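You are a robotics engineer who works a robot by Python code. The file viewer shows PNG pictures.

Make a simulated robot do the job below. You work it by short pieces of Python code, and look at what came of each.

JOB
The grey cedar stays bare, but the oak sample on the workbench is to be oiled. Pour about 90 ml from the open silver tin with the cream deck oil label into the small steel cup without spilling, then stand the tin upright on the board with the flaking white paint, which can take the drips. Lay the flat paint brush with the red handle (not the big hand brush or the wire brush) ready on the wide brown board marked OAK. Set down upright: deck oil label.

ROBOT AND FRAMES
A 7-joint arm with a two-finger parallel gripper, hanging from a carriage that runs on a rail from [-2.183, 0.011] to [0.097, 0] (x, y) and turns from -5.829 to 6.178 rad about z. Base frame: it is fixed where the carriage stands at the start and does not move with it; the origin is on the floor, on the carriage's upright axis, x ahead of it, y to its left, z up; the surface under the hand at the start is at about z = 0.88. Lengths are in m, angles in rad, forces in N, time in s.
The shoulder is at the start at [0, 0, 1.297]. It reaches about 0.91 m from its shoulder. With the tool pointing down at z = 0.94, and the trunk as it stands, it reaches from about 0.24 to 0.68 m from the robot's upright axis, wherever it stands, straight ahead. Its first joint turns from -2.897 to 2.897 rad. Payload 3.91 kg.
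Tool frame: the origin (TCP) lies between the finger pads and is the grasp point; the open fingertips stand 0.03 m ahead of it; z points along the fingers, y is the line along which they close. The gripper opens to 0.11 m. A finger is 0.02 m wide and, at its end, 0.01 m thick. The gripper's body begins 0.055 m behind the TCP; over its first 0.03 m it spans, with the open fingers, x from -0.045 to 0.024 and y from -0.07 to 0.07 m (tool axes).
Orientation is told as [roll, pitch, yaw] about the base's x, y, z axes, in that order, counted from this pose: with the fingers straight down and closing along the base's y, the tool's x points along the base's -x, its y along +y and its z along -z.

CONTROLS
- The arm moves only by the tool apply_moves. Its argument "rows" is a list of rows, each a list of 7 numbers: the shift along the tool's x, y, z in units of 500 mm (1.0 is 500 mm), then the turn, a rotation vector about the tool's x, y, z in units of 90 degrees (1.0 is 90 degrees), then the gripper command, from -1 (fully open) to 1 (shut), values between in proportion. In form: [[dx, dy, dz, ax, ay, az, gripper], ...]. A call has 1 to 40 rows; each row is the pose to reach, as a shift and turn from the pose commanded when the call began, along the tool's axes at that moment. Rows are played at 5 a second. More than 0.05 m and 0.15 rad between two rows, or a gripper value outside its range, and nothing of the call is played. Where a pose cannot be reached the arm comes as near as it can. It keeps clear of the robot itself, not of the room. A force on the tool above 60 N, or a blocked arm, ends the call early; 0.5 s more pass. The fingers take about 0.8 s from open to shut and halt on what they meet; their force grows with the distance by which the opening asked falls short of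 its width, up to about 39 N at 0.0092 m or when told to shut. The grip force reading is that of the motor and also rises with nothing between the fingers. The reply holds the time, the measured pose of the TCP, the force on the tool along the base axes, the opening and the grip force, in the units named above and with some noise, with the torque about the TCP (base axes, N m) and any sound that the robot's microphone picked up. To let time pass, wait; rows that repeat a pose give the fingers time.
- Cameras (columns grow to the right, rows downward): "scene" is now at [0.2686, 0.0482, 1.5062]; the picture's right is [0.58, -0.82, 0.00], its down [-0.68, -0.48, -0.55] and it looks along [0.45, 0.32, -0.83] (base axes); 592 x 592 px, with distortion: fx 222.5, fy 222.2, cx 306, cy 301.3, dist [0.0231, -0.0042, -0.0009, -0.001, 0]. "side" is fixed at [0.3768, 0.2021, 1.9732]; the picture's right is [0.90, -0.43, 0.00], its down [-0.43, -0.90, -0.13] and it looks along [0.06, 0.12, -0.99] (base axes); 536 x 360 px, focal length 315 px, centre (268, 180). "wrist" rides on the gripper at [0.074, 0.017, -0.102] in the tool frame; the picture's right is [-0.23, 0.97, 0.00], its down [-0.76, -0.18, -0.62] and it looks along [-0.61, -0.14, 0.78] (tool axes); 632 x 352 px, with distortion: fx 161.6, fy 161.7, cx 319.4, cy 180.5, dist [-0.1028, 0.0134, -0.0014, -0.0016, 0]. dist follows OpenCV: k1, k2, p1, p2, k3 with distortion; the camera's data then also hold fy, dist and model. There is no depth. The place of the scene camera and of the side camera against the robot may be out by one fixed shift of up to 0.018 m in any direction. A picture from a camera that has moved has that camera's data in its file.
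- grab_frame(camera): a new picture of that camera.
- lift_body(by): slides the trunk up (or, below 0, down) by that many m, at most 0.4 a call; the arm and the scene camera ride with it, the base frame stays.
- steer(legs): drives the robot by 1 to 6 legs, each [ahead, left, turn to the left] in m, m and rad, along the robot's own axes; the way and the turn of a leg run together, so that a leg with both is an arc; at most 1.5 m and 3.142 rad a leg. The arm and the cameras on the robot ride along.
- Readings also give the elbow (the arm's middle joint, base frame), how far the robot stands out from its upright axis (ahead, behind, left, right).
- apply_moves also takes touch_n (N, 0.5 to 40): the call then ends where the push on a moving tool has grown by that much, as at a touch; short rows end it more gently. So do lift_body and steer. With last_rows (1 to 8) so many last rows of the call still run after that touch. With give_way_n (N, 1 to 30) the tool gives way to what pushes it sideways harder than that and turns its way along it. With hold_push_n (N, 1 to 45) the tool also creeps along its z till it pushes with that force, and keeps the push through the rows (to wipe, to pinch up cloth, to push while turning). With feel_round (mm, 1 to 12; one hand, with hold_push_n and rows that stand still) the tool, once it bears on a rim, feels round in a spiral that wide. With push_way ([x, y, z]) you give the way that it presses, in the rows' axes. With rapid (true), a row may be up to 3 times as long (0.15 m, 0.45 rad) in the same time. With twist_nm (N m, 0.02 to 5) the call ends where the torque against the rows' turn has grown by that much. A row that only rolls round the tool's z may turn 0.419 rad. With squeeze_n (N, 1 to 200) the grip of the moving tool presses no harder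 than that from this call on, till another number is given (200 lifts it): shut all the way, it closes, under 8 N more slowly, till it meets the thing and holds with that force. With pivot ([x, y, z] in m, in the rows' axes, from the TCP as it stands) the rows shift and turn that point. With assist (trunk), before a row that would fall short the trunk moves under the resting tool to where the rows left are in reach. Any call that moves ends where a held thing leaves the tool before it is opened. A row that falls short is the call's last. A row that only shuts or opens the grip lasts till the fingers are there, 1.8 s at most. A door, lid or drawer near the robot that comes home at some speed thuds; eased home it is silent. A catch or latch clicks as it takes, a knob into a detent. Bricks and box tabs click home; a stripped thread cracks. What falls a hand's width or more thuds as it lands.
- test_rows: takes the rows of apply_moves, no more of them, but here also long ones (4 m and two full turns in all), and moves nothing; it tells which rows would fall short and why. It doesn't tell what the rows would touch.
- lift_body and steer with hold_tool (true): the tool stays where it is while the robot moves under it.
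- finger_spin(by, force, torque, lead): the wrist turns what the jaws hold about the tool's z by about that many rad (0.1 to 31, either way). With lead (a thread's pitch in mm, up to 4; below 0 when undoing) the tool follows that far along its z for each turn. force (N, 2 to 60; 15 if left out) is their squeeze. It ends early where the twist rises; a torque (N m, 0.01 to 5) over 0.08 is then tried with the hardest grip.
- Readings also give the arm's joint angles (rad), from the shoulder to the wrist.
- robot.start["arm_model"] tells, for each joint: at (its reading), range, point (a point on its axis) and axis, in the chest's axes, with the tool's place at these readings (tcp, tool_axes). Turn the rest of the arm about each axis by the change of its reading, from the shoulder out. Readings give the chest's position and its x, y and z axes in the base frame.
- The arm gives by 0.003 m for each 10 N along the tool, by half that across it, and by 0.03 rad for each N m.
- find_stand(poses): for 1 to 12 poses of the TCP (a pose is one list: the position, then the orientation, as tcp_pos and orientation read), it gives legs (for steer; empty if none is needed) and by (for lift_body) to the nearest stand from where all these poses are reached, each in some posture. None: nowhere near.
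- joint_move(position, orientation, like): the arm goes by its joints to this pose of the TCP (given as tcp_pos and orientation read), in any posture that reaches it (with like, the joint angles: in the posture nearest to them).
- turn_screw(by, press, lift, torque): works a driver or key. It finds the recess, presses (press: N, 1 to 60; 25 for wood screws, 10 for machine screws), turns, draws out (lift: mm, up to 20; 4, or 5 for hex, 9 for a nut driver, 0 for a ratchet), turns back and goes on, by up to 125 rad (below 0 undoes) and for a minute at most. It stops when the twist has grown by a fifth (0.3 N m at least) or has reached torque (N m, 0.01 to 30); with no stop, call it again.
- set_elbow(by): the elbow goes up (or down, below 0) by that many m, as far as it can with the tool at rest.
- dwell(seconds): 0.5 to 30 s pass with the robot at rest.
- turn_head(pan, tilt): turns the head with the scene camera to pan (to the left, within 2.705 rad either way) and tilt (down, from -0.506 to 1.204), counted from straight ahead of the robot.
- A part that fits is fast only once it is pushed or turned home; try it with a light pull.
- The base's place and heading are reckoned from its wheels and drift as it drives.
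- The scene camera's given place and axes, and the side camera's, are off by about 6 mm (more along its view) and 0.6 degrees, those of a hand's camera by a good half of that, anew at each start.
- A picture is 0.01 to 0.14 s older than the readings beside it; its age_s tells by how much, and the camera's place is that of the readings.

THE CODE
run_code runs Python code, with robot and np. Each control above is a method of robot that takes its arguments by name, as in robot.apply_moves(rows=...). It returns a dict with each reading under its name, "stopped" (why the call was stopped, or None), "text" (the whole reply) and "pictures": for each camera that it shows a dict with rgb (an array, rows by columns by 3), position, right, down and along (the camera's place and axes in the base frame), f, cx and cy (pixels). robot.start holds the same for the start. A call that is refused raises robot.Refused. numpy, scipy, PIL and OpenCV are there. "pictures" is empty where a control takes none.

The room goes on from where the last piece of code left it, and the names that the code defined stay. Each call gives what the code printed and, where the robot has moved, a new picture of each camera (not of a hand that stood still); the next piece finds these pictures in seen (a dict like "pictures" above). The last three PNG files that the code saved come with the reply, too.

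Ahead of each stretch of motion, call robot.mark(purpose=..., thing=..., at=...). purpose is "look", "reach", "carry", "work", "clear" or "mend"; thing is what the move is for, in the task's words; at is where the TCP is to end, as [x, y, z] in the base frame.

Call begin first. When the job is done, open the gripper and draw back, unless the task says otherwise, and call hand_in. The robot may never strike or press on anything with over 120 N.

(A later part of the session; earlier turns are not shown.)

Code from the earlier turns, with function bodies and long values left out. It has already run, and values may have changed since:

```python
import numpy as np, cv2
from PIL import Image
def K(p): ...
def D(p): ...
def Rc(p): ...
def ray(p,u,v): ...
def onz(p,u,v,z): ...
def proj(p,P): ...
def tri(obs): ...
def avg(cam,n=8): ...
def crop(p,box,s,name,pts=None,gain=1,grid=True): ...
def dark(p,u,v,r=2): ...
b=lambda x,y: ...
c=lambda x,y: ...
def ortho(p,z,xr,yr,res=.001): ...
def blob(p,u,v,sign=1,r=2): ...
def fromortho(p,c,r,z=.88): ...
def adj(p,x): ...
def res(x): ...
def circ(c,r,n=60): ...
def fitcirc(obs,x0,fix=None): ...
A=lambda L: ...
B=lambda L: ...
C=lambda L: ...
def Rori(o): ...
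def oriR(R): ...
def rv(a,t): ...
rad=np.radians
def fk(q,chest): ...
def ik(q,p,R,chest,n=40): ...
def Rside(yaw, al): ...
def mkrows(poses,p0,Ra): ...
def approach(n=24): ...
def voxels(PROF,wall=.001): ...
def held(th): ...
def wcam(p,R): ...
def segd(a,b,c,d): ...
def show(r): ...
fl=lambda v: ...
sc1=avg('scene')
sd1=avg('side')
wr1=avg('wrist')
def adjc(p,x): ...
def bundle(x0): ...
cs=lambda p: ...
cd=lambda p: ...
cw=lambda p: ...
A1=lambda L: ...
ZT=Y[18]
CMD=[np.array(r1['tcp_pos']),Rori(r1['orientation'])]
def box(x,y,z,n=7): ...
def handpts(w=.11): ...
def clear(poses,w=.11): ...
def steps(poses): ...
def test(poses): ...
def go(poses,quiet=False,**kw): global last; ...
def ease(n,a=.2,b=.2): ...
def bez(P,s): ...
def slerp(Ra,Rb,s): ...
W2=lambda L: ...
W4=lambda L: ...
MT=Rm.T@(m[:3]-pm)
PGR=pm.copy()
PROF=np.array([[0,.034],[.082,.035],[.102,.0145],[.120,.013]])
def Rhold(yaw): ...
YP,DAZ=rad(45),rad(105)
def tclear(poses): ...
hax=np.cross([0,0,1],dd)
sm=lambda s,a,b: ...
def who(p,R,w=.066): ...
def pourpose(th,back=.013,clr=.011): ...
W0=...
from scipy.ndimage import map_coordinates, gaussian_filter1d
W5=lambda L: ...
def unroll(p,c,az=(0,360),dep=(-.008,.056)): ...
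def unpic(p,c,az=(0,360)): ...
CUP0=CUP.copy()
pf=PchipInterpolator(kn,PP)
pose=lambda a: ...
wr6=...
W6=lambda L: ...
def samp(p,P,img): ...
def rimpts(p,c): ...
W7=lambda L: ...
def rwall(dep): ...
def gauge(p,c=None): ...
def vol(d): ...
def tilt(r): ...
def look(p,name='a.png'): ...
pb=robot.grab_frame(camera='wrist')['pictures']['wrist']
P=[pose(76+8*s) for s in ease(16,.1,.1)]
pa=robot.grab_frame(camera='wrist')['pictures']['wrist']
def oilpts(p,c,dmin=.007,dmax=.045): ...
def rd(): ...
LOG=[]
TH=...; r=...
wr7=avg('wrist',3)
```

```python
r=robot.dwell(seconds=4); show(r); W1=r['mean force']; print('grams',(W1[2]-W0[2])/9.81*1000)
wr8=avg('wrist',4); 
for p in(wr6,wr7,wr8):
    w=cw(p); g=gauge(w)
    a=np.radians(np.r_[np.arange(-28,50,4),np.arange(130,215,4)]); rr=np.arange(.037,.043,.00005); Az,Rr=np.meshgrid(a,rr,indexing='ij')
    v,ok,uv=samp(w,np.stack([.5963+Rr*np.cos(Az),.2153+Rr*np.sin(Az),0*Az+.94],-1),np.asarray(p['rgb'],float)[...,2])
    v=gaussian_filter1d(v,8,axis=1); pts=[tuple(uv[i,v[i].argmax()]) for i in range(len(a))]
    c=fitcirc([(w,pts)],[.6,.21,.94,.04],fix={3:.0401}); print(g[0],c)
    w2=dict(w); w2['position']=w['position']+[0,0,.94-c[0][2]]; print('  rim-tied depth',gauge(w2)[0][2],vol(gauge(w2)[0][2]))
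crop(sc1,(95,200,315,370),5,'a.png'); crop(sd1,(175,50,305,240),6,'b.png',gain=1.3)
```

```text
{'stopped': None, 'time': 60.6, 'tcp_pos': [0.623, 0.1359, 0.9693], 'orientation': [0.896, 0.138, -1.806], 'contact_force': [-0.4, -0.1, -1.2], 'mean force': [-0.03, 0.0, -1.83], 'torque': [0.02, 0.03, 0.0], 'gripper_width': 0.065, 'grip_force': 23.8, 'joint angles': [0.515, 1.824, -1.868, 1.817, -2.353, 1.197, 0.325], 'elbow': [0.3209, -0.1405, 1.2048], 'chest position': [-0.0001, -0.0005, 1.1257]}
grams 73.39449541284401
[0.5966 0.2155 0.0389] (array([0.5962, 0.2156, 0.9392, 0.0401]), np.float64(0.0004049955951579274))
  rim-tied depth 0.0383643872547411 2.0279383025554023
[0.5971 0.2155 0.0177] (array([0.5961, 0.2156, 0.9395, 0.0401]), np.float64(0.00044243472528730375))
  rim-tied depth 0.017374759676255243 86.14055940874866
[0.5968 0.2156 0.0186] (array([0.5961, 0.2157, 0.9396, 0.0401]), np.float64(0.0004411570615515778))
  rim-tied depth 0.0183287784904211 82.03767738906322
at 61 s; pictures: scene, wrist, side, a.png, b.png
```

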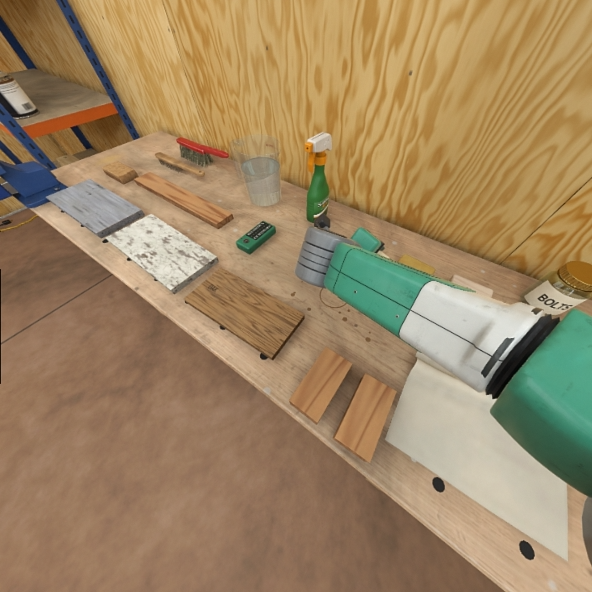

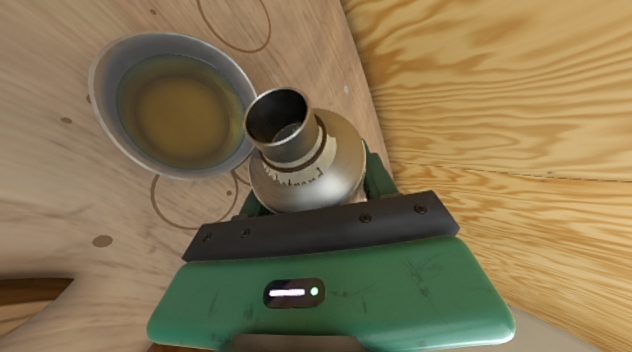

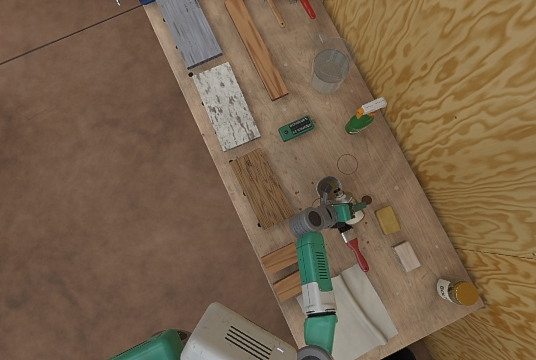

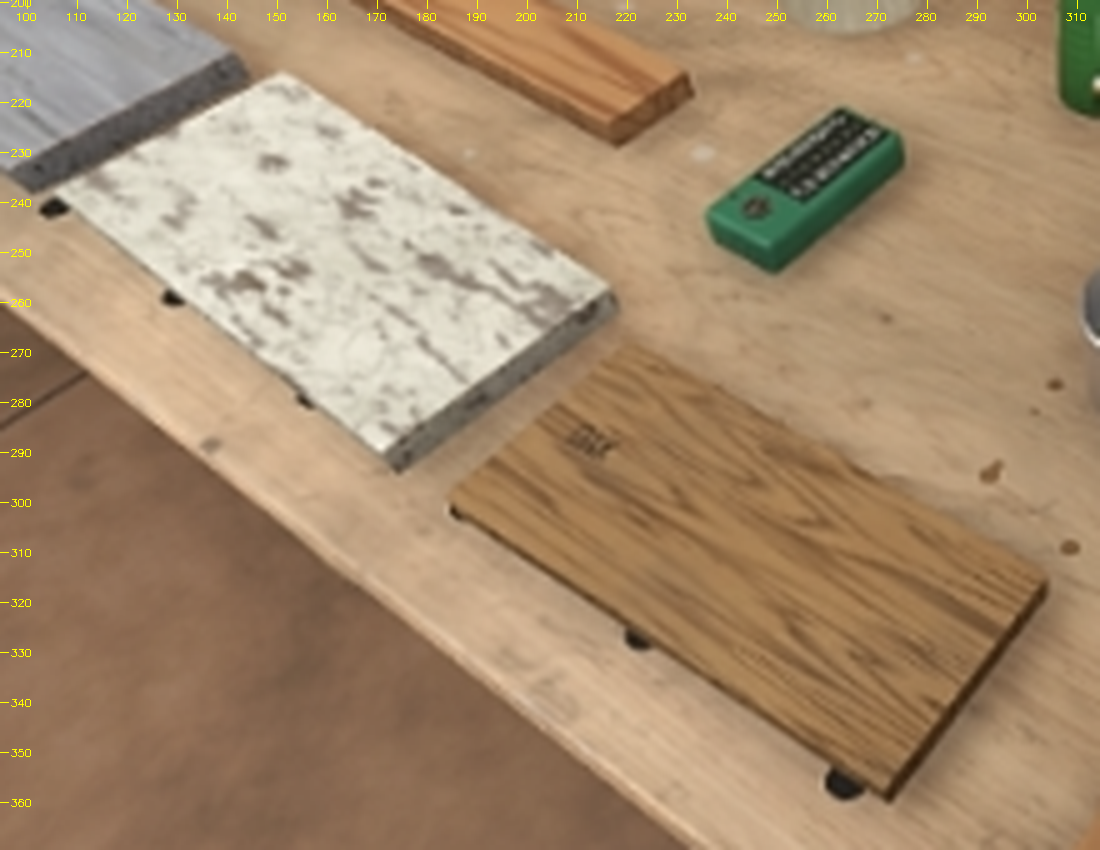

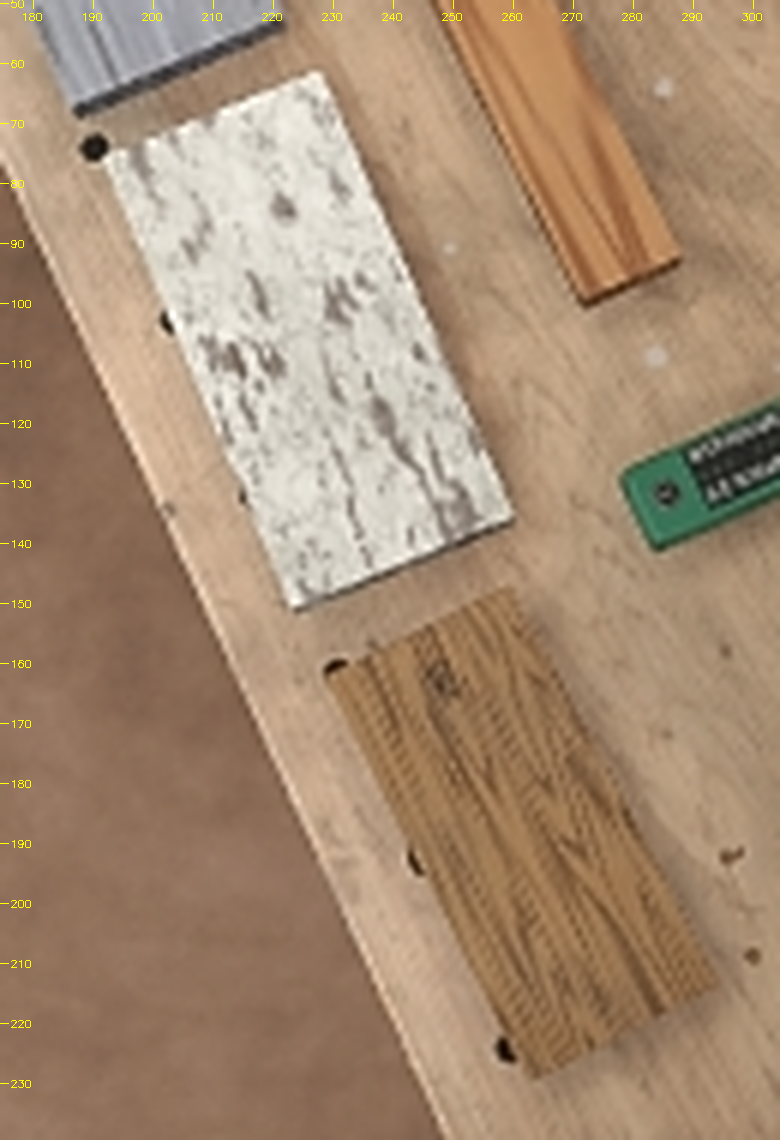

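```python
import matplotlib; matplotlib.use('Agg')
```

```text
Traceback (most recent call last):
  File "code25", line 2, in <module>
    import matplotlib; matplotlib.use('Agg')
    ^^^^^^^^^^^^^^^^^
ModuleNotFoundError: No module named 'matplotlib'
at 61 s; pictures: none, as the robot has not moved
```

```python
def rimfit(p,azs):
    w=cw(p); a=np.radians(azs); rr=np.arange(.0375,.043,.00005); Az,Rr=np.meshgrid(a,rr,indexing='ij')
    v,ok,uv=samp(w,np.stack([.5965+Rr*np.cos(Az),.2153+Rr*np.sin(Az),0*Az+.94],-1),np.asarray(p['rgb'],float)[...,2])
    v=gaussian_filter1d(v,8,axis=1); pts=[tuple(uv[i,v[i].argmax()]) for i in range(len(a)) if ok[i].all()]
    return fitcirc([(w,pts)],[.6,.21,.94,.04],fix={3:.0401})
ims=[]
for nm,p in(('before63',wr6),('after63a',wr7),('after63b',wr8),('76',pb),('87',LOG[-1])):
    c,e=rimfit(p,np.r_[np.arange(-28,50,4),np.arange(130,215,4)]); 
    im,d=unroll(cw(p),c,(-24,20) if nm=='87' else (-20,80)); pr=im.mean(1); L=pr@[.3,.59,.11]
    gl=gaussian_filter1d(L,2,order=1); gb=gaussian_filter1d(pr[:,2],2,order=1)
    k=(np.abs(d-(.038 if nm in('before63','76') else .017))<.005)
    print(nm,c,round(e,5),'lum edge',d[k][gl[k].argmin()],'blue edge',d[k][gb[k].argmin()],'rim peak',d[d<.004][pr[d<.004,2].argmax()])
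    print(np.round(pr[k][::4].T))
    ims.append(unpic(cw(p),c,(-60,270))[20:270])
Image.fromarray(np.vstack(ims)).save('a.png')
crop(wr8,(70,20,280,190),6,'b.png',gauge(cw(wr8))[2],gain=1.5)
```

```text
before63 [0.5962 0.2153 0.9396 0.0401] 6e-05 lum edge 0.037799999999999924 blue edge 0.03799999999999992 rim peak -0.0012000000000000118
[[87. 86. 84. 82. 78. 75. 71. 68. 66. 67. 68. 69. 70.]
 [86. 85. 84. 83. 80. 77. 74. 71. 69. 68. 69. 69. 69.]
 [84. 83. 82. 79. 76. 72. 68. 63. 59. 58. 57. 55. 54.]]
after63a [0.5962 0.2152 0.94   0.0401] 7e-05 lum edge 0.015399999999999959 blue edge 0.015399999999999959 rim peak -0.0012000000000000118
[[79. 78. 77. 75. 70. 66. 65. 66. 68. 71. 73. 76. 78.]
 [77. 77. 77. 76. 72. 69. 69. 70. 72. 73. 75. 77. 78.]
 [75. 75. 75. 72. 67. 61. 58. 57. 55. 54. 53. 52. 50.]]
after63b [0.5962 0.2153 0.9401 0.0401] 7e-05 lum edge 0.017399999999999957 blue edge 0.017599999999999956 rim peak -0.0012000000000000118
[[72. 72. 71. 71. 72. 72. 69. 63. 61. 62. 65. 67. 68.]
 [71. 71. 71. 71. 73. 74. 72. 66. 63. 64. 66. 67. 67.]
 [69. 69. 69. 69. 70. 70. 67. 60. 55. 54. 54. 54. 53.]]
76 [0.5961 0.2142 0.9404 0.0401] 8e-05 lum edge 0.03499999999999993 blue edge 0.03499999999999993 rim peak -0.0012000000000000118
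[[79. 77. 72. 67. 64. 65. 66. 67. 69. 70. 72. 72. 72.]
 [78. 78. 74. 69. 68. 69. 69. 70. 71. 72. 72. 72. 71.]
 [77. 75. 69. 62. 58. 56. 54. 52. 51. 50. 49. 47. 46.]]
87 [0.5959 0.214  0.9404 0.0401] 0.00075 lum edge 0.015399999999999959 blue edge 0.015599999999999961 rim peak -0.0006000000000000128
[[89. 87. 85. 82. 76. 69. 68. 72. 74. 76. 77. 78. 79.]
 [86. 85. 84. 82. 78. 72. 72. 74. 76. 76. 76. 76. 77.]
 [83. 81. 80. 78. 72. 64. 60. 58. 56. 53. 51. 49. 47.]]
at 61 s; pictures: a.png, b.png
```

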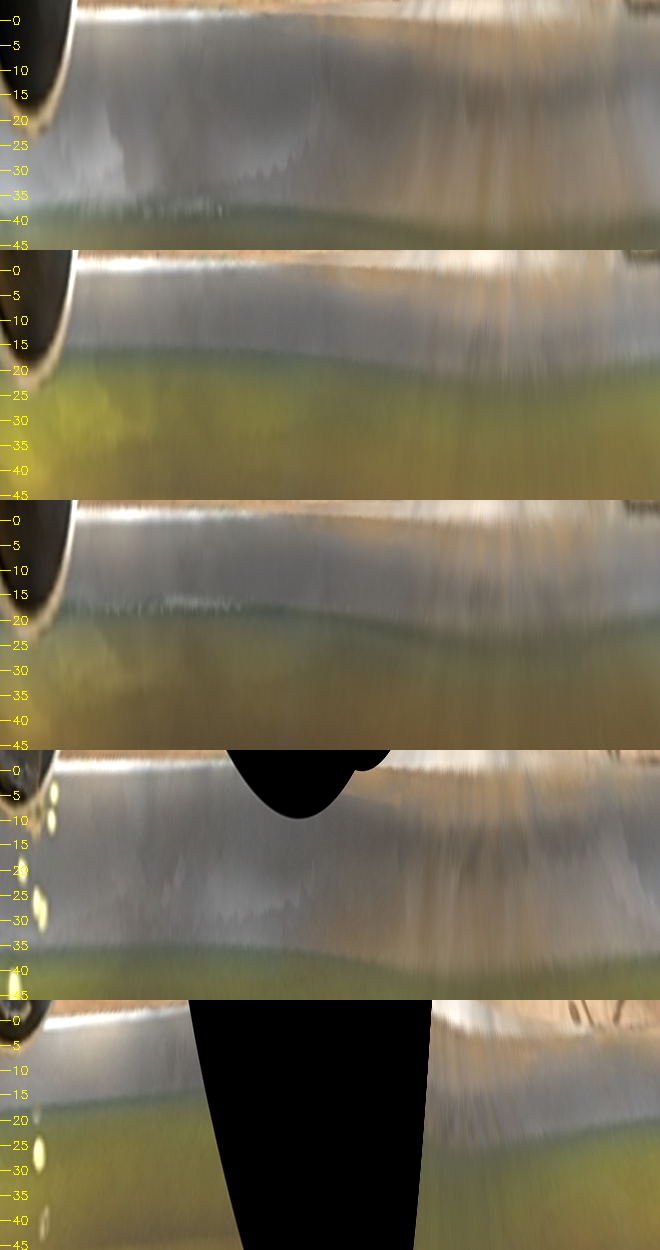

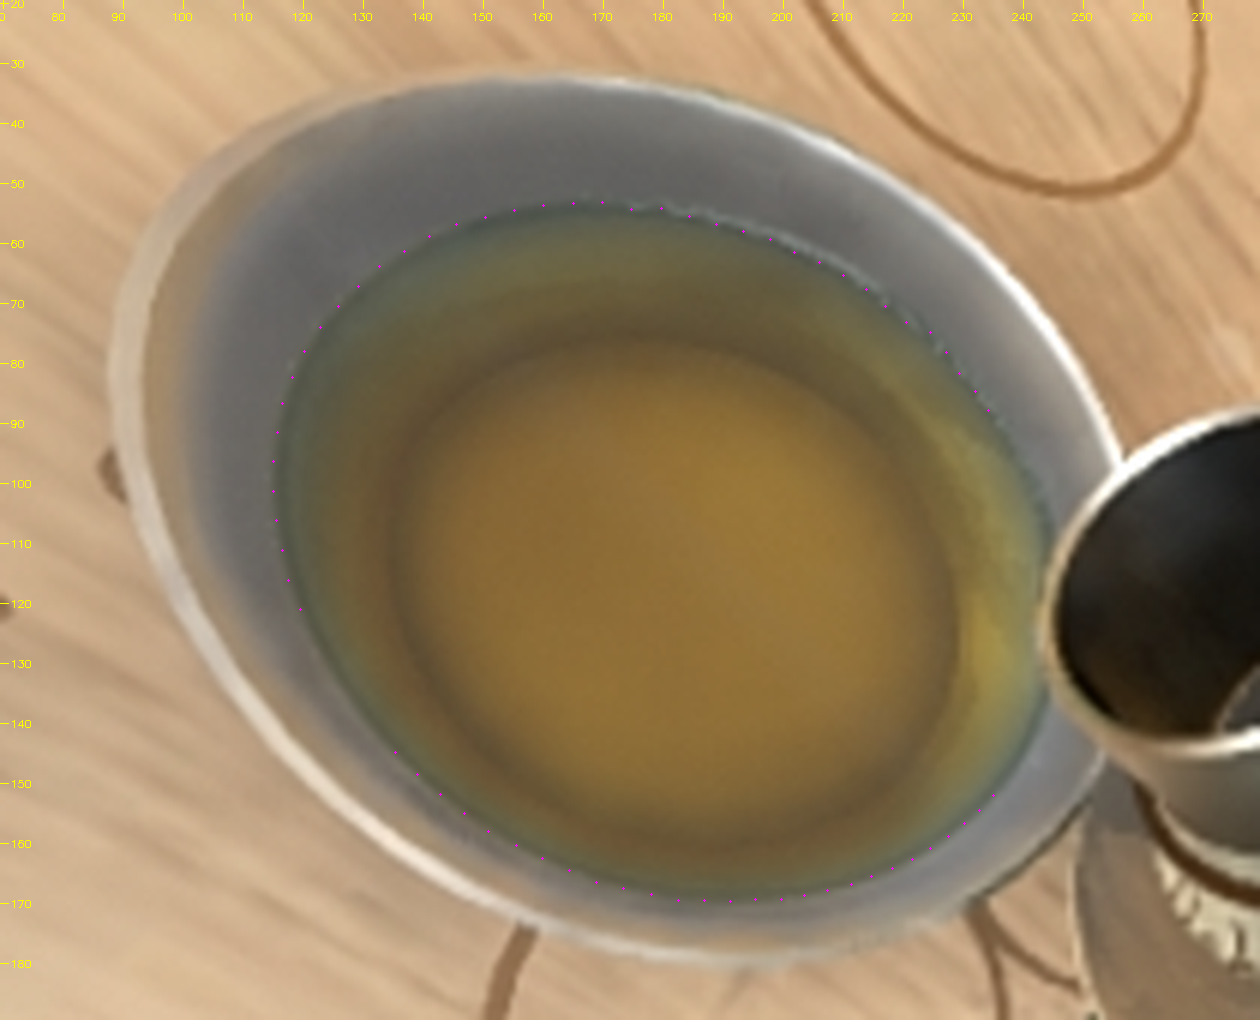

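```python
robot.mark(purpose='work',thing='pour the last of the 90 ml of deck oil into the small steel cup',at=fl(pf(89.3)))
co=np.array([.5973,.2157,.94]); LOG2=[]
try:
    r=go([pose(63+26.3*s) for s in ease(11,.2,.6)],quiet=True); TH=89.3; t0=r['time']; print(t0,tilt(r))
    for i in range(8):
        v,g,p=rd(); LOG2.append(p); el=r['time']-t0; print(round(el,1),round(v,1),g[0],round(g[1],2))
        if (v>=95.5 and el>=1.9) or el>=4.4 or v>=99: break
        r=robot.dwell(seconds=.5); print('  ',r['mean force'])
finally:
    r=go([pose(TH+(63-TH)*s) for s in (.22,.5,.75,.92,1)]); TH=63
r=robot.dwell(seconds=3); print(r['mean force'])
wr9=avg('wrist',4); co=np.array([.5967,.2155,.94]); look(wr9,'a.png')
c,e=rimfit(wr9,np.r_[np.arange(-28,50,4),np.arange(130,215,4)]); im,d=unroll(cw(wr9),c,(-20,80)); pr=im.mean(1); k=np.abs(d-.015)<.005
print(c,'edge',d[k][gaussian_filter1d(pr[:,2],2,order=1)[k].argmin()])
crop(LOG2[1],(40,0,340,190),4,'b.png',gain=1.4)
A5=lambda x,y:(95+x/5-.5,200+y/5-.5); B6=lambda x,y:(175+x/6-.5,50+y/6-.5)
for nm,a_,b_ in(('w1',(610,285),(514,517)),('w2',(386,453),(290,606)),('w3',(281,70),(320,70)),('w4',(57,188),(103,155)),('o1',(1047,580),(720,985)),('o2',(887,790),(535,1080)),('o3',(447,494),(325,675)),('o4',(627,338),(508,583))):
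    print(nm,tri([(cs(sc1),*A5(*a_)),(cd(sd1),*B6(*b_))]))
```

```text
62.9 88.92904635720322
0.0 86.9 [0.5978 0.2153 0.0172] 0.2
   [-0.32, 0.03, -1.65]
1.0 89.9 [0.5978 0.2154 0.0165] 0.32
   [0.02, 0.39, -1.71]
2.0 91.5 [0.5977 0.2155 0.0161] 0.26
   [-0.21, 0.22, -1.62]
3.0 92.6 [0.5978 0.2154 0.0159] 0.26
   [0.22, -0.05, -1.98]
4.0 93.4 [0.5977 0.2153 0.0157] 0.23
   [-0.11, 0.21, -1.68]
5.0 94.4 [0.5978 0.2154 0.0155] 0.16
{'stopped': None, 'time': 69.7, 'tcp_pos': [0.6233, 0.1366, 0.9683], 'orientation': [0.892, 0.14, -1.805], 'contact_force': [-0.6, -0.1, -2.1], 'torque': [-0.01, 0.0, -0.01], 'gripper_width': 0.065, 'grip_force': 23.6, 'joint angles': [0.517, 1.817, -1.861, 1.813, -2.351, 1.199, 0.316], 'elbow': [0.3203, -0.1401, 1.2045], 'chest position': [-0.0001, -0.0004, 1.1257]}
err [-0.0014  0.0018  0.0008] [ 0.0003  0.0032 -0.0031]
[-0.07, 0.05, -1.64]
level [0.5968 0.2152 0.0168] 0.32 ml 88.5
[0.5962 0.2149 0.9399 0.0401] edge 0.01579999999999996
w1 (array([0.4717, 0.4804, 0.8988]), [0.0, 0.0])
w2 (array([0.3334, 0.4897, 0.8929]), [0.0014, 0.0014])
w3 (array([0.4843, 0.781 , 0.8979]), [0.0005, 0.0005])
w4 (array([0.3462, 0.7883, 0.8969]), [0.0011, 0.0011])
o1 (array([0.4604, 0.1865, 0.8919]), [0.001, 0.001])
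o2 (array([0.3431, 0.1834, 0.8923]), [0.0009, 0.0009])
o3 (array([0.3343, 0.4433, 0.8962]), [0.0008, 0.0008])
o4 (array([0.4517, 0.4471, 0.8965]), [0.0003, 0.0003])
at 73 s; pictures: scene, wrist, side, a.png, b.png
```

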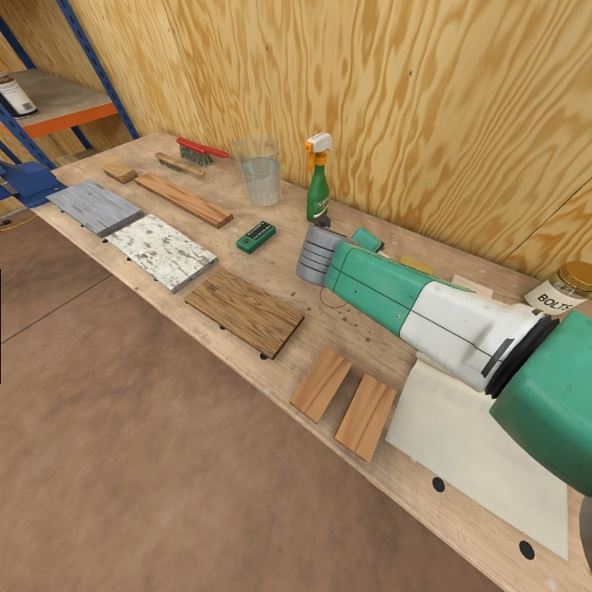

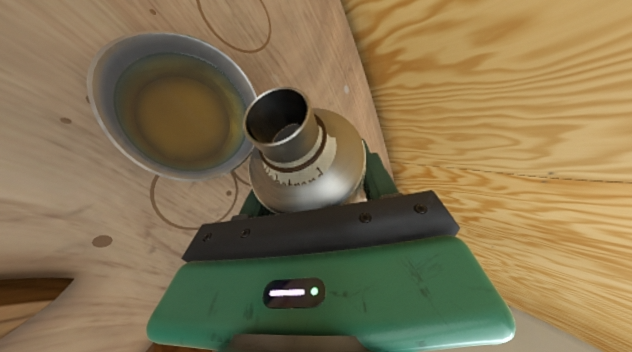

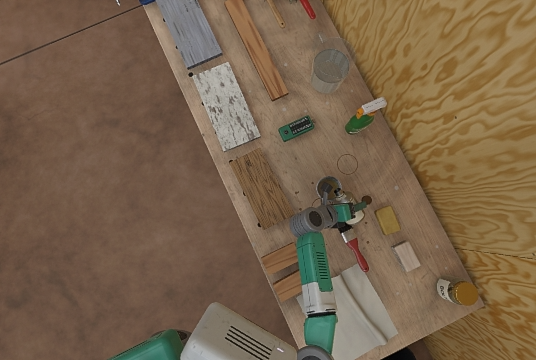

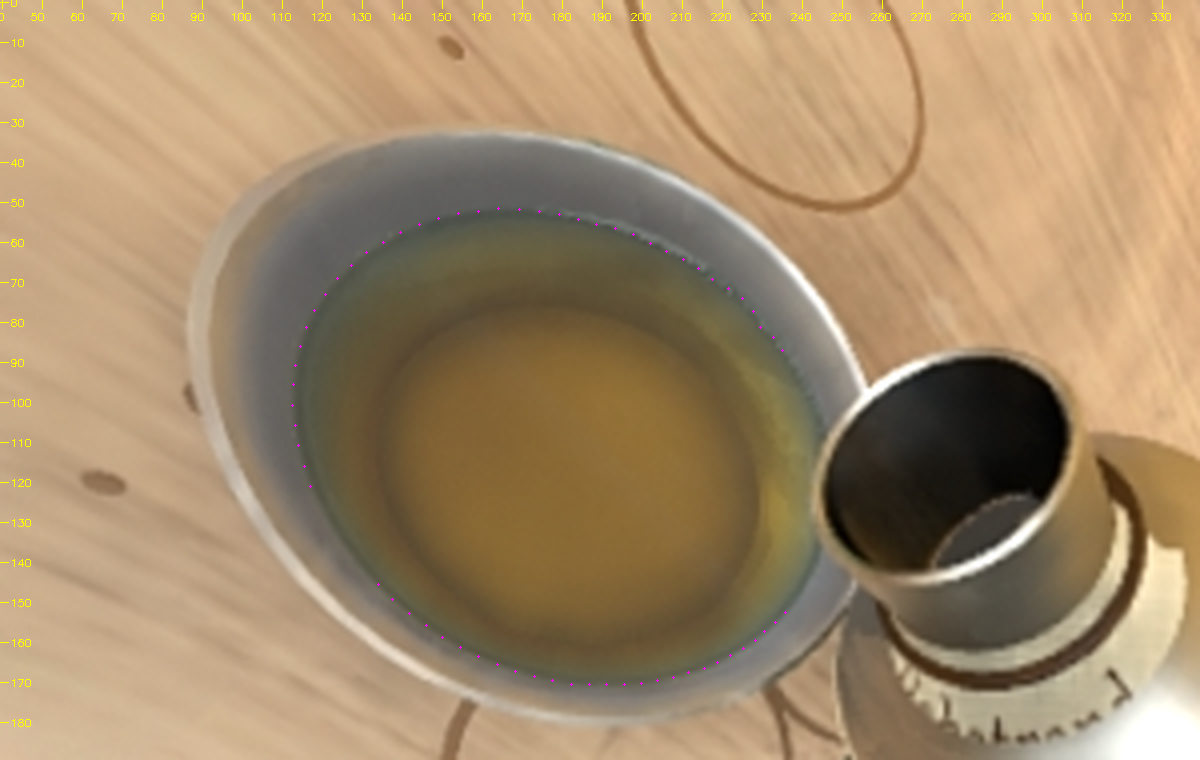

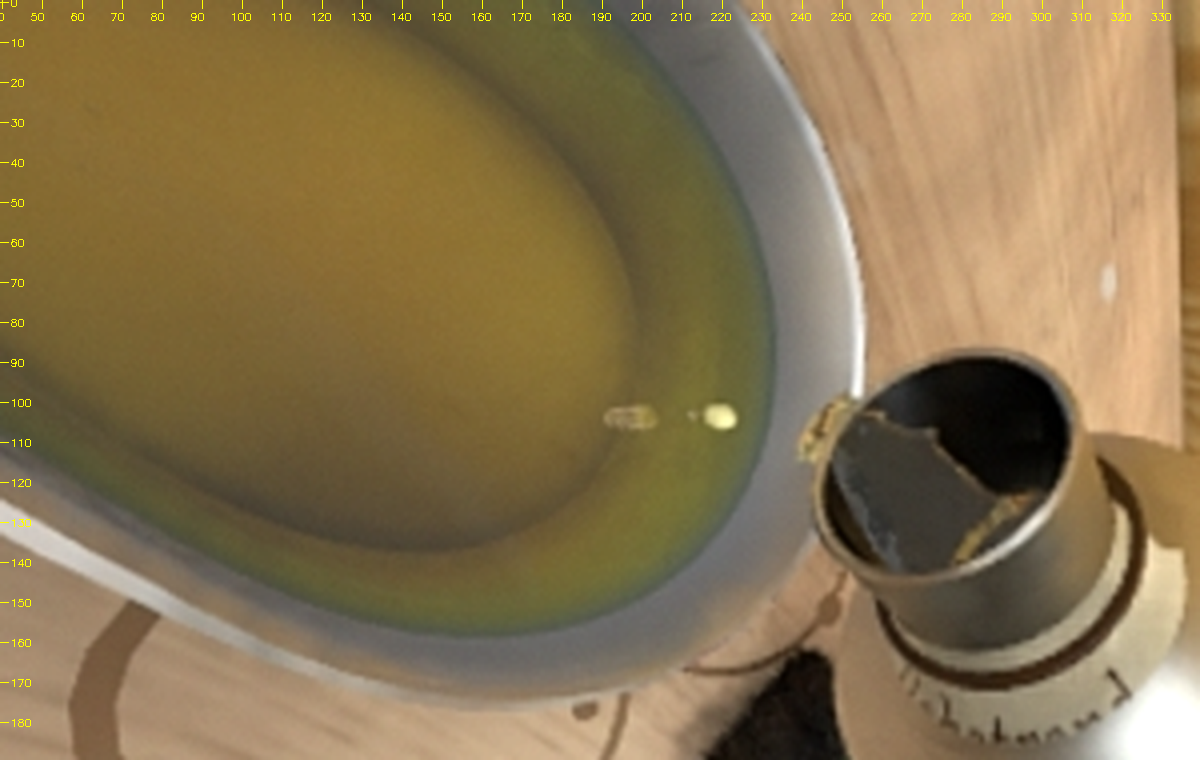

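```python
YW=rad(55); Rw=Rhold(YW); pw=np.array([.413,.632,PGR[2]+.018])
n=30; P=[]
from scipy.interpolate import CubicSpline
tk=[0,4,8,13,19,25,30]
wp=np.array([CMD[0],[.622,.134,.992],[.610,.142,1.028],[.558,.255,1.038],[.470,.485,1.025],[.419,.618,.982],pw+[0,0,.008]])
sp=CubicSpline(tk,wp,bc_type='clamped')
for i in range(1,n+1):
    P.append((sp(i),rv(hax,rad(63)*(1-sm(i,0,12)))@Rhold(YP+(YW-YP)*sm(i,8,26)),1))
t=test(P); print(t,clear(P,.066),tclear(P),steps(P)); print([who(p,R)[0] for p,R,g in P[:14]])
if t=='every row is in reach' and tclear(P).min()>=.009 and clear(P,.066)['cup']>=.009 and steps(P)[1]<.15 and steps(P)[0]<.05:
    robot.mark(purpose='carry',thing='silver tin with the deck oil label, to the board with the flaking white paint',at=fl(pw))
    r=go(P)
```

```text
every row is in reach {'table': np.float64(0.034), 'cup': np.float64(0.013)} [0.013 0.019 0.027 0.035 0.041 0.043 0.04  0.038 0.042 0.047 0.051 0.052
 0.052 0.054 0.076 0.11  0.149 0.187 0.224 0.257 0.287 0.312 0.333 0.35
 0.362 0.37  0.375 0.377 0.377 0.377] (np.float64(0.043), 0.136)
[np.float64(0.018), np.float64(0.016), np.float64(0.014), np.float64(0.013), np.float64(0.021), np.float64(0.028), np.float64(0.038), np.float64(0.05), np.float64(0.06), np.float64(0.067), np.float64(0.072), np.float64(0.074), np.float64(0.073), np.float64(0.074)]
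{'stopped': None, 'time': 79.3, 'tcp_pos': [0.4121, 0.6326, 0.9538], 'orientation': [0.002, 0.998, -2.184], 'contact_force': [0.6, -0.5, -1.4], 'torque': [0.01, 0.0, -0.01], 'gripper_width': 0.065, 'grip_force': 23.5, 'joint angles': [-0.319, 1.408, -1.539, 1.389, -2.55, 0.909, 1.042], 'elbow': [0.3242, 0.1452, 1.0723], 'chest position': [0.001, 0.0007, 1.1268]}
err [-0.0009  0.0006  0.002 ] [-0.0005  0.001  -0.0033]
at 79 s; pictures: scene, wrist, side
```

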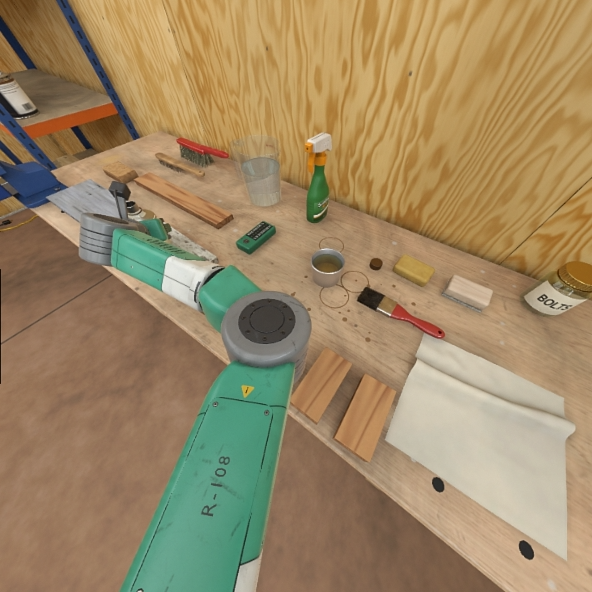

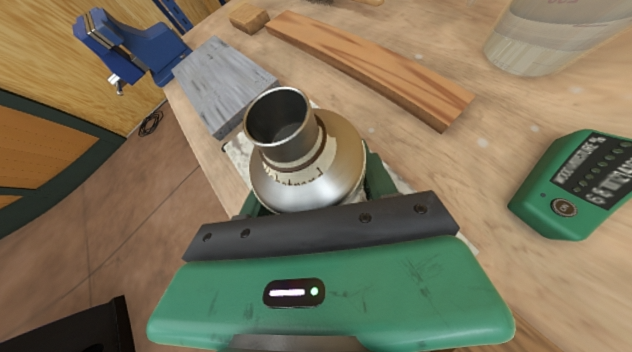

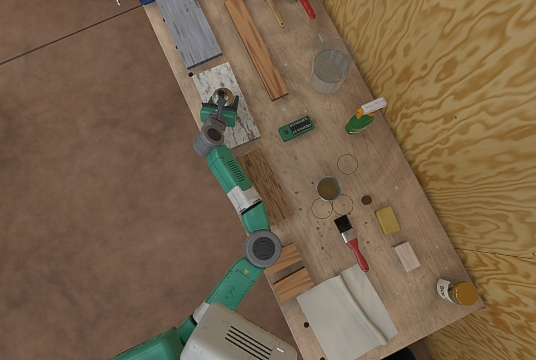

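```python
pc=CMD[0].copy()
r=go([(pc-[0,0,.002*i],Rw,1) for i in range(1,9)],touch_n=2.5)
sc10=avg('scene');sd10=avg('side')
crop(sc10,(300,235,455,350),7,'a.png'); crop(sd10,(305,170,385,280),9,'b.png',gain=1.3)
Image.fromarray(np.vstack([unpic(cs(sc1),CUP0,(-90,270)),unpic(cs(sc10),CUP0,(-90,270))])).save('c.png')
```

```text
{'stopped': "stopped in row 5: the force on the tool changed by as much as was asked; the commanded pose now lies on the row's line, as far along as the tool got", 'time': 80.9, 'tcp_pos': [0.4101, 0.633, 0.9463], 'orientation': [0.002, 0.998, -2.184], 'contact_force': [-0.4, -0.5, -0.5], 'torque': [0.0, -0.02, -0.02], 'gripper_width': 0.065, 'grip_force': 23.6, 'joint angles': [-0.319, 1.41, -1.56, 1.388, -2.557, 0.895, 1.063], 'elbow': [0.324, 0.1479, 1.072], 'chest position': [0.0002, -0.0007, 1.127]}
err [-0.0029  0.001   0.0105] [-0.0005  0.001  -0.0033]
at 81 s; pictures: scene, wrist, side, a.png, b.png, c.png
```

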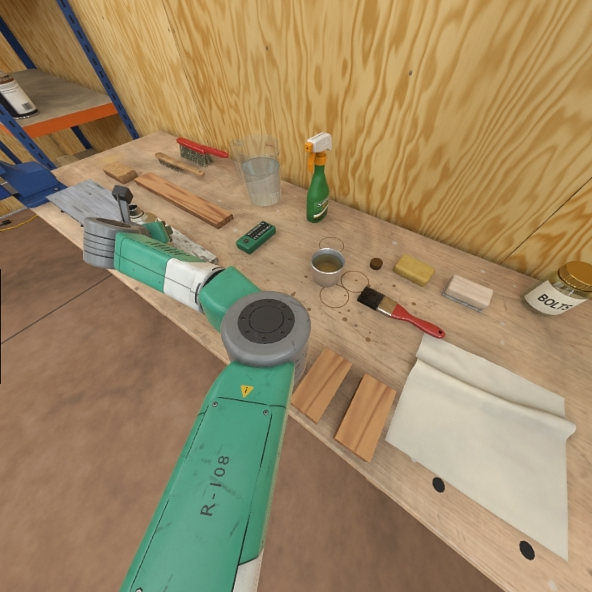

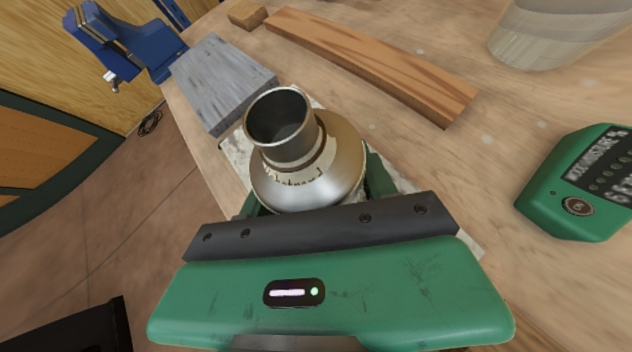

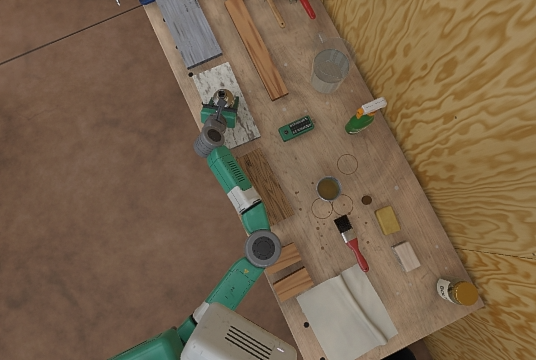

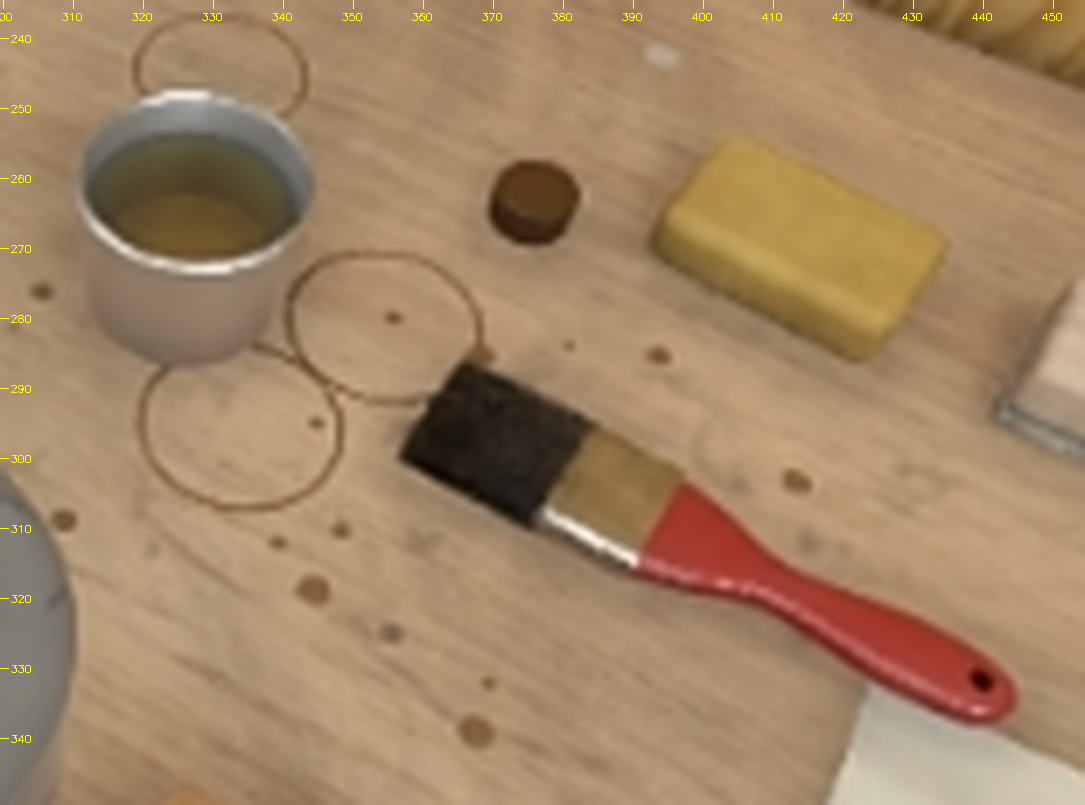

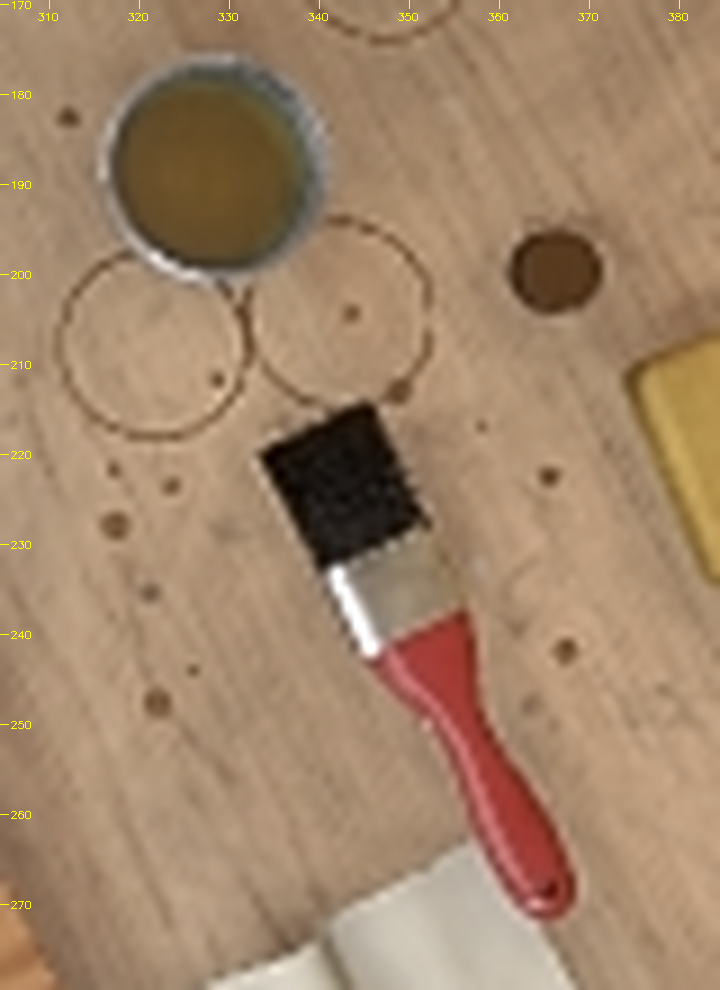

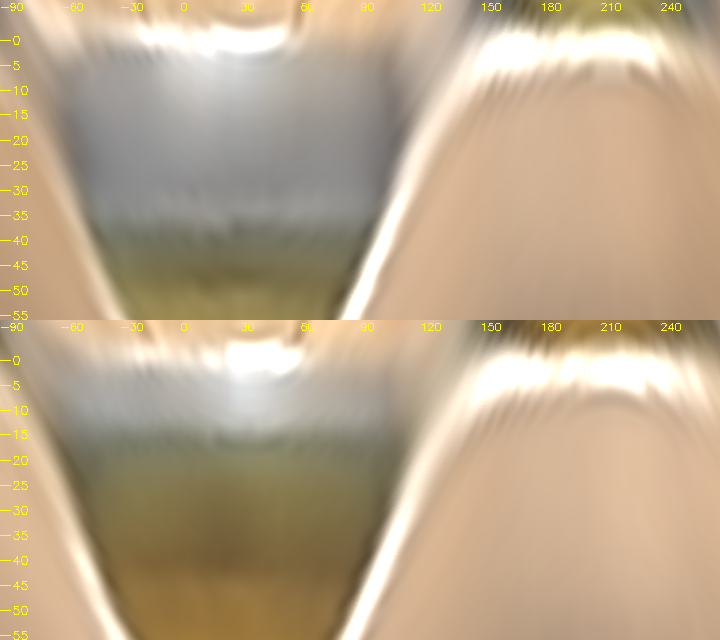

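```python
A7=lambda x,y:(300+x/7-.5,235+y/7-.5); B9=lambda x,y:(305+x/9-.5,170+y/9-.5); C3=lambda x,y:(250+x/3-.5,30+y/3-.5)
BR={}
for nm,a_,b_,c_ in(('hole',(982,680),(548,890),(125,333)),('f_far',(684,483),(465,610),(277,329)),('f_near',(634,568),(372,660),(269,267)),('b_far',(597,428),(428,525),(327,321)),('b_near',(538,514),(327,570),(323,252)),('t_far',(467,361),(371,402),(402,309)),('t_near',(400,455),(260,456),(398,237))):
    BR[nm],e=tri([(cs(sc10),*A7(*a_)),(cd(sd10),*B9(*b_)),(cw(wr1),*C3(*c_))]); print(nm,BR[nm],e)
fb=.32*(BR['f_far']+BR['f_near'])+.18*(BR['b_far']+BR['b_near']); print(fb)
Rb=Rside(rad(90),rad(90)); pb_=np.array([fb[0]+.001,fb[1]+.002,ZT+.033]); GO=-.42
pt=CMD[0].copy(); Rt=CMD[1].copy(); TINW=pt+Rt@MT
tk=[0,5,10,17,23,28]
wp=np.array([pt,pt-.075*Rt[:,2]+[0,0,.004],[.372,.475,1.035],[.495,.225,1.055],[.585,.068,1.015],pb_+[0,0,.055]])
sp=CubicSpline(tk,wp,bc_type='clamped')
P=[(sp(i),slerp(Rt,Rb,sm(i,5,25)),-1+(GO+1)*sm(i,12,18)) for i in range(1,29)]
H=handpts(.11); dt=[]
for p,R,g in P[:12]:
    Pp=p+H@R.T; hh=Pp[:,2]-(TINW[2]-.12); dt.append(np.hypot(np.clip(np.linalg.norm(Pp[:,:2]-TINW[:2],axis=1)-np.interp(hh,*PROF.T),0,None),np.clip(hh-.12,0,None)).min())
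t=test(P+[(pb_,Rb,GO)]); print(t,clear(P),steps(P),np.round(dt,3))
if t=='every row is in reach' and steps(P)[0]<.05 and steps(P)[1]<.15 and min(dt[2:])>.012 and clear(P)['cup']>.03:
    robot.mark(purpose='clear',thing='silver tin with the deck oil label',at=fl(P[5][0]))
    r=go([(pt,Rt,-1)])
```

```text
hole [ 0.5934 -0.0769  0.8931] [0.0001, 0.0001, 0.0001]
f_far [0.6144 0.0255 0.8885] [0.0006, 0.0006, 0.0011]
f_near [0.5726 0.0258 0.8896] [0.0006, 0.002, 0.0014]
b_far [0.6152 0.0594 0.8921] [0.0006, 0.0002, 0.0004]
b_near [0.5715 0.0611 0.8912] [0.0008, 0.002, 0.0026]
t_far [0.6167 0.1096 0.8921] [0.0014, 0.0003, 0.0013]
t_near [0.5703 0.1097 0.8874] [0.0004, 0.0008, 0.0006]
[0.5934 0.0381 0.89  ]
every row is in reach {'table': np.float64(0.045), 'cup': np.float64(0.084)} (np.float64(0.043), 0.087) [0.009 0.02  0.019 0.02  0.026 0.038 0.055 0.074 0.09  0.109 0.134 0.163]
{'stopped': None, 'time': 81.7, 'tcp_pos': [0.4101, 0.633, 0.9462], 'orientation': [0.003, 0.998, -2.184], 'contact_force': [0.2, 0.7, 0.0], 'mean force': [0.07, 0.01, -0.2], 'torque': [-0.02, 0.01, 0.05], 'gripper_width': 0.1094, 'grip_force': 0.1, 'joint angles': [-0.319, 1.41, -1.56, 1.388, -2.557, 0.895, 1.063], 'elbow': [0.324, 0.1479, 1.072], 'chest position': [0.0002, -0.0007, 1.127]}
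err [ 0.      0.     -0.0001] [-0.0003 -0.0004 -0.0008]
at 82 s; pictures: scene, wrist, side
```

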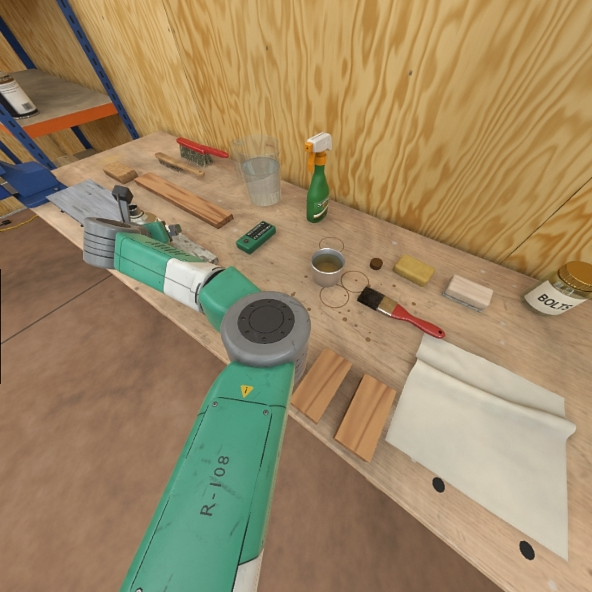

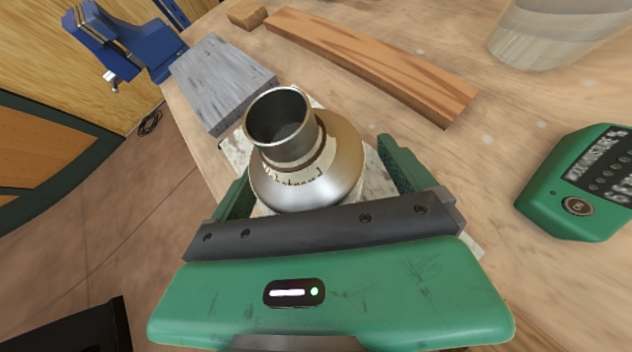

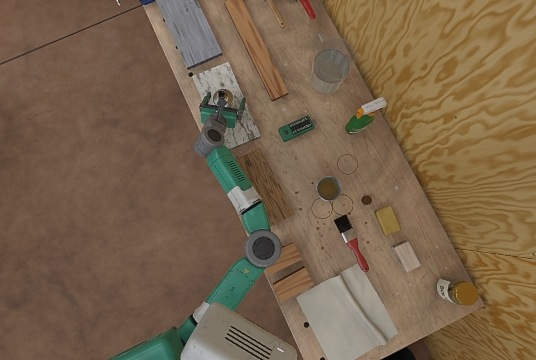

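```python
robot.mark(purpose='clear',thing='silver tin with the deck oil label',at=fl(P[5][0]))
r=go(P[:6],quiet=True); assert r['stopped'] is None
robot.mark(purpose='reach',thing='flat paint brush with the red handle',at=fl(pb_))
r=go(P[6:]); wr11=avg('wrist',4); w=cw(wr11)
crop(wr11,(220,70,440,230),5,'a.png',proj(w,np.array(list(BR.values()))))
Image.fromarray(ortho(w,.891,(.53,.66),(-.02,.18),.0002)).save('b.png')
```

```text
{'stopped': None, 'time': 88.1, 'tcp_pos': [0.5995, 0.0417, 0.9652], 'orientation': [-0.005, 0.001, -1.566], 'contact_force': [-0.1, 0.3, 0.1], 'torque': [-0.01, -0.01, 0.02], 'gripper_width': 0.078, 'grip_force': 0.1, 'joint angles': [0.576, 1.644, -1.548, 1.304, -1.501, 1.614, -0.846], 'elbow': [0.3188, -0.1601, 1.1489], 'chest position': [-0.0006, -0.0001, 1.1272]}
err [ 0.0051  0.0016 -0.0021] [0.001  0.005  0.0048]
at 88 s; pictures: scene, wrist, side, a.png, b.png
```

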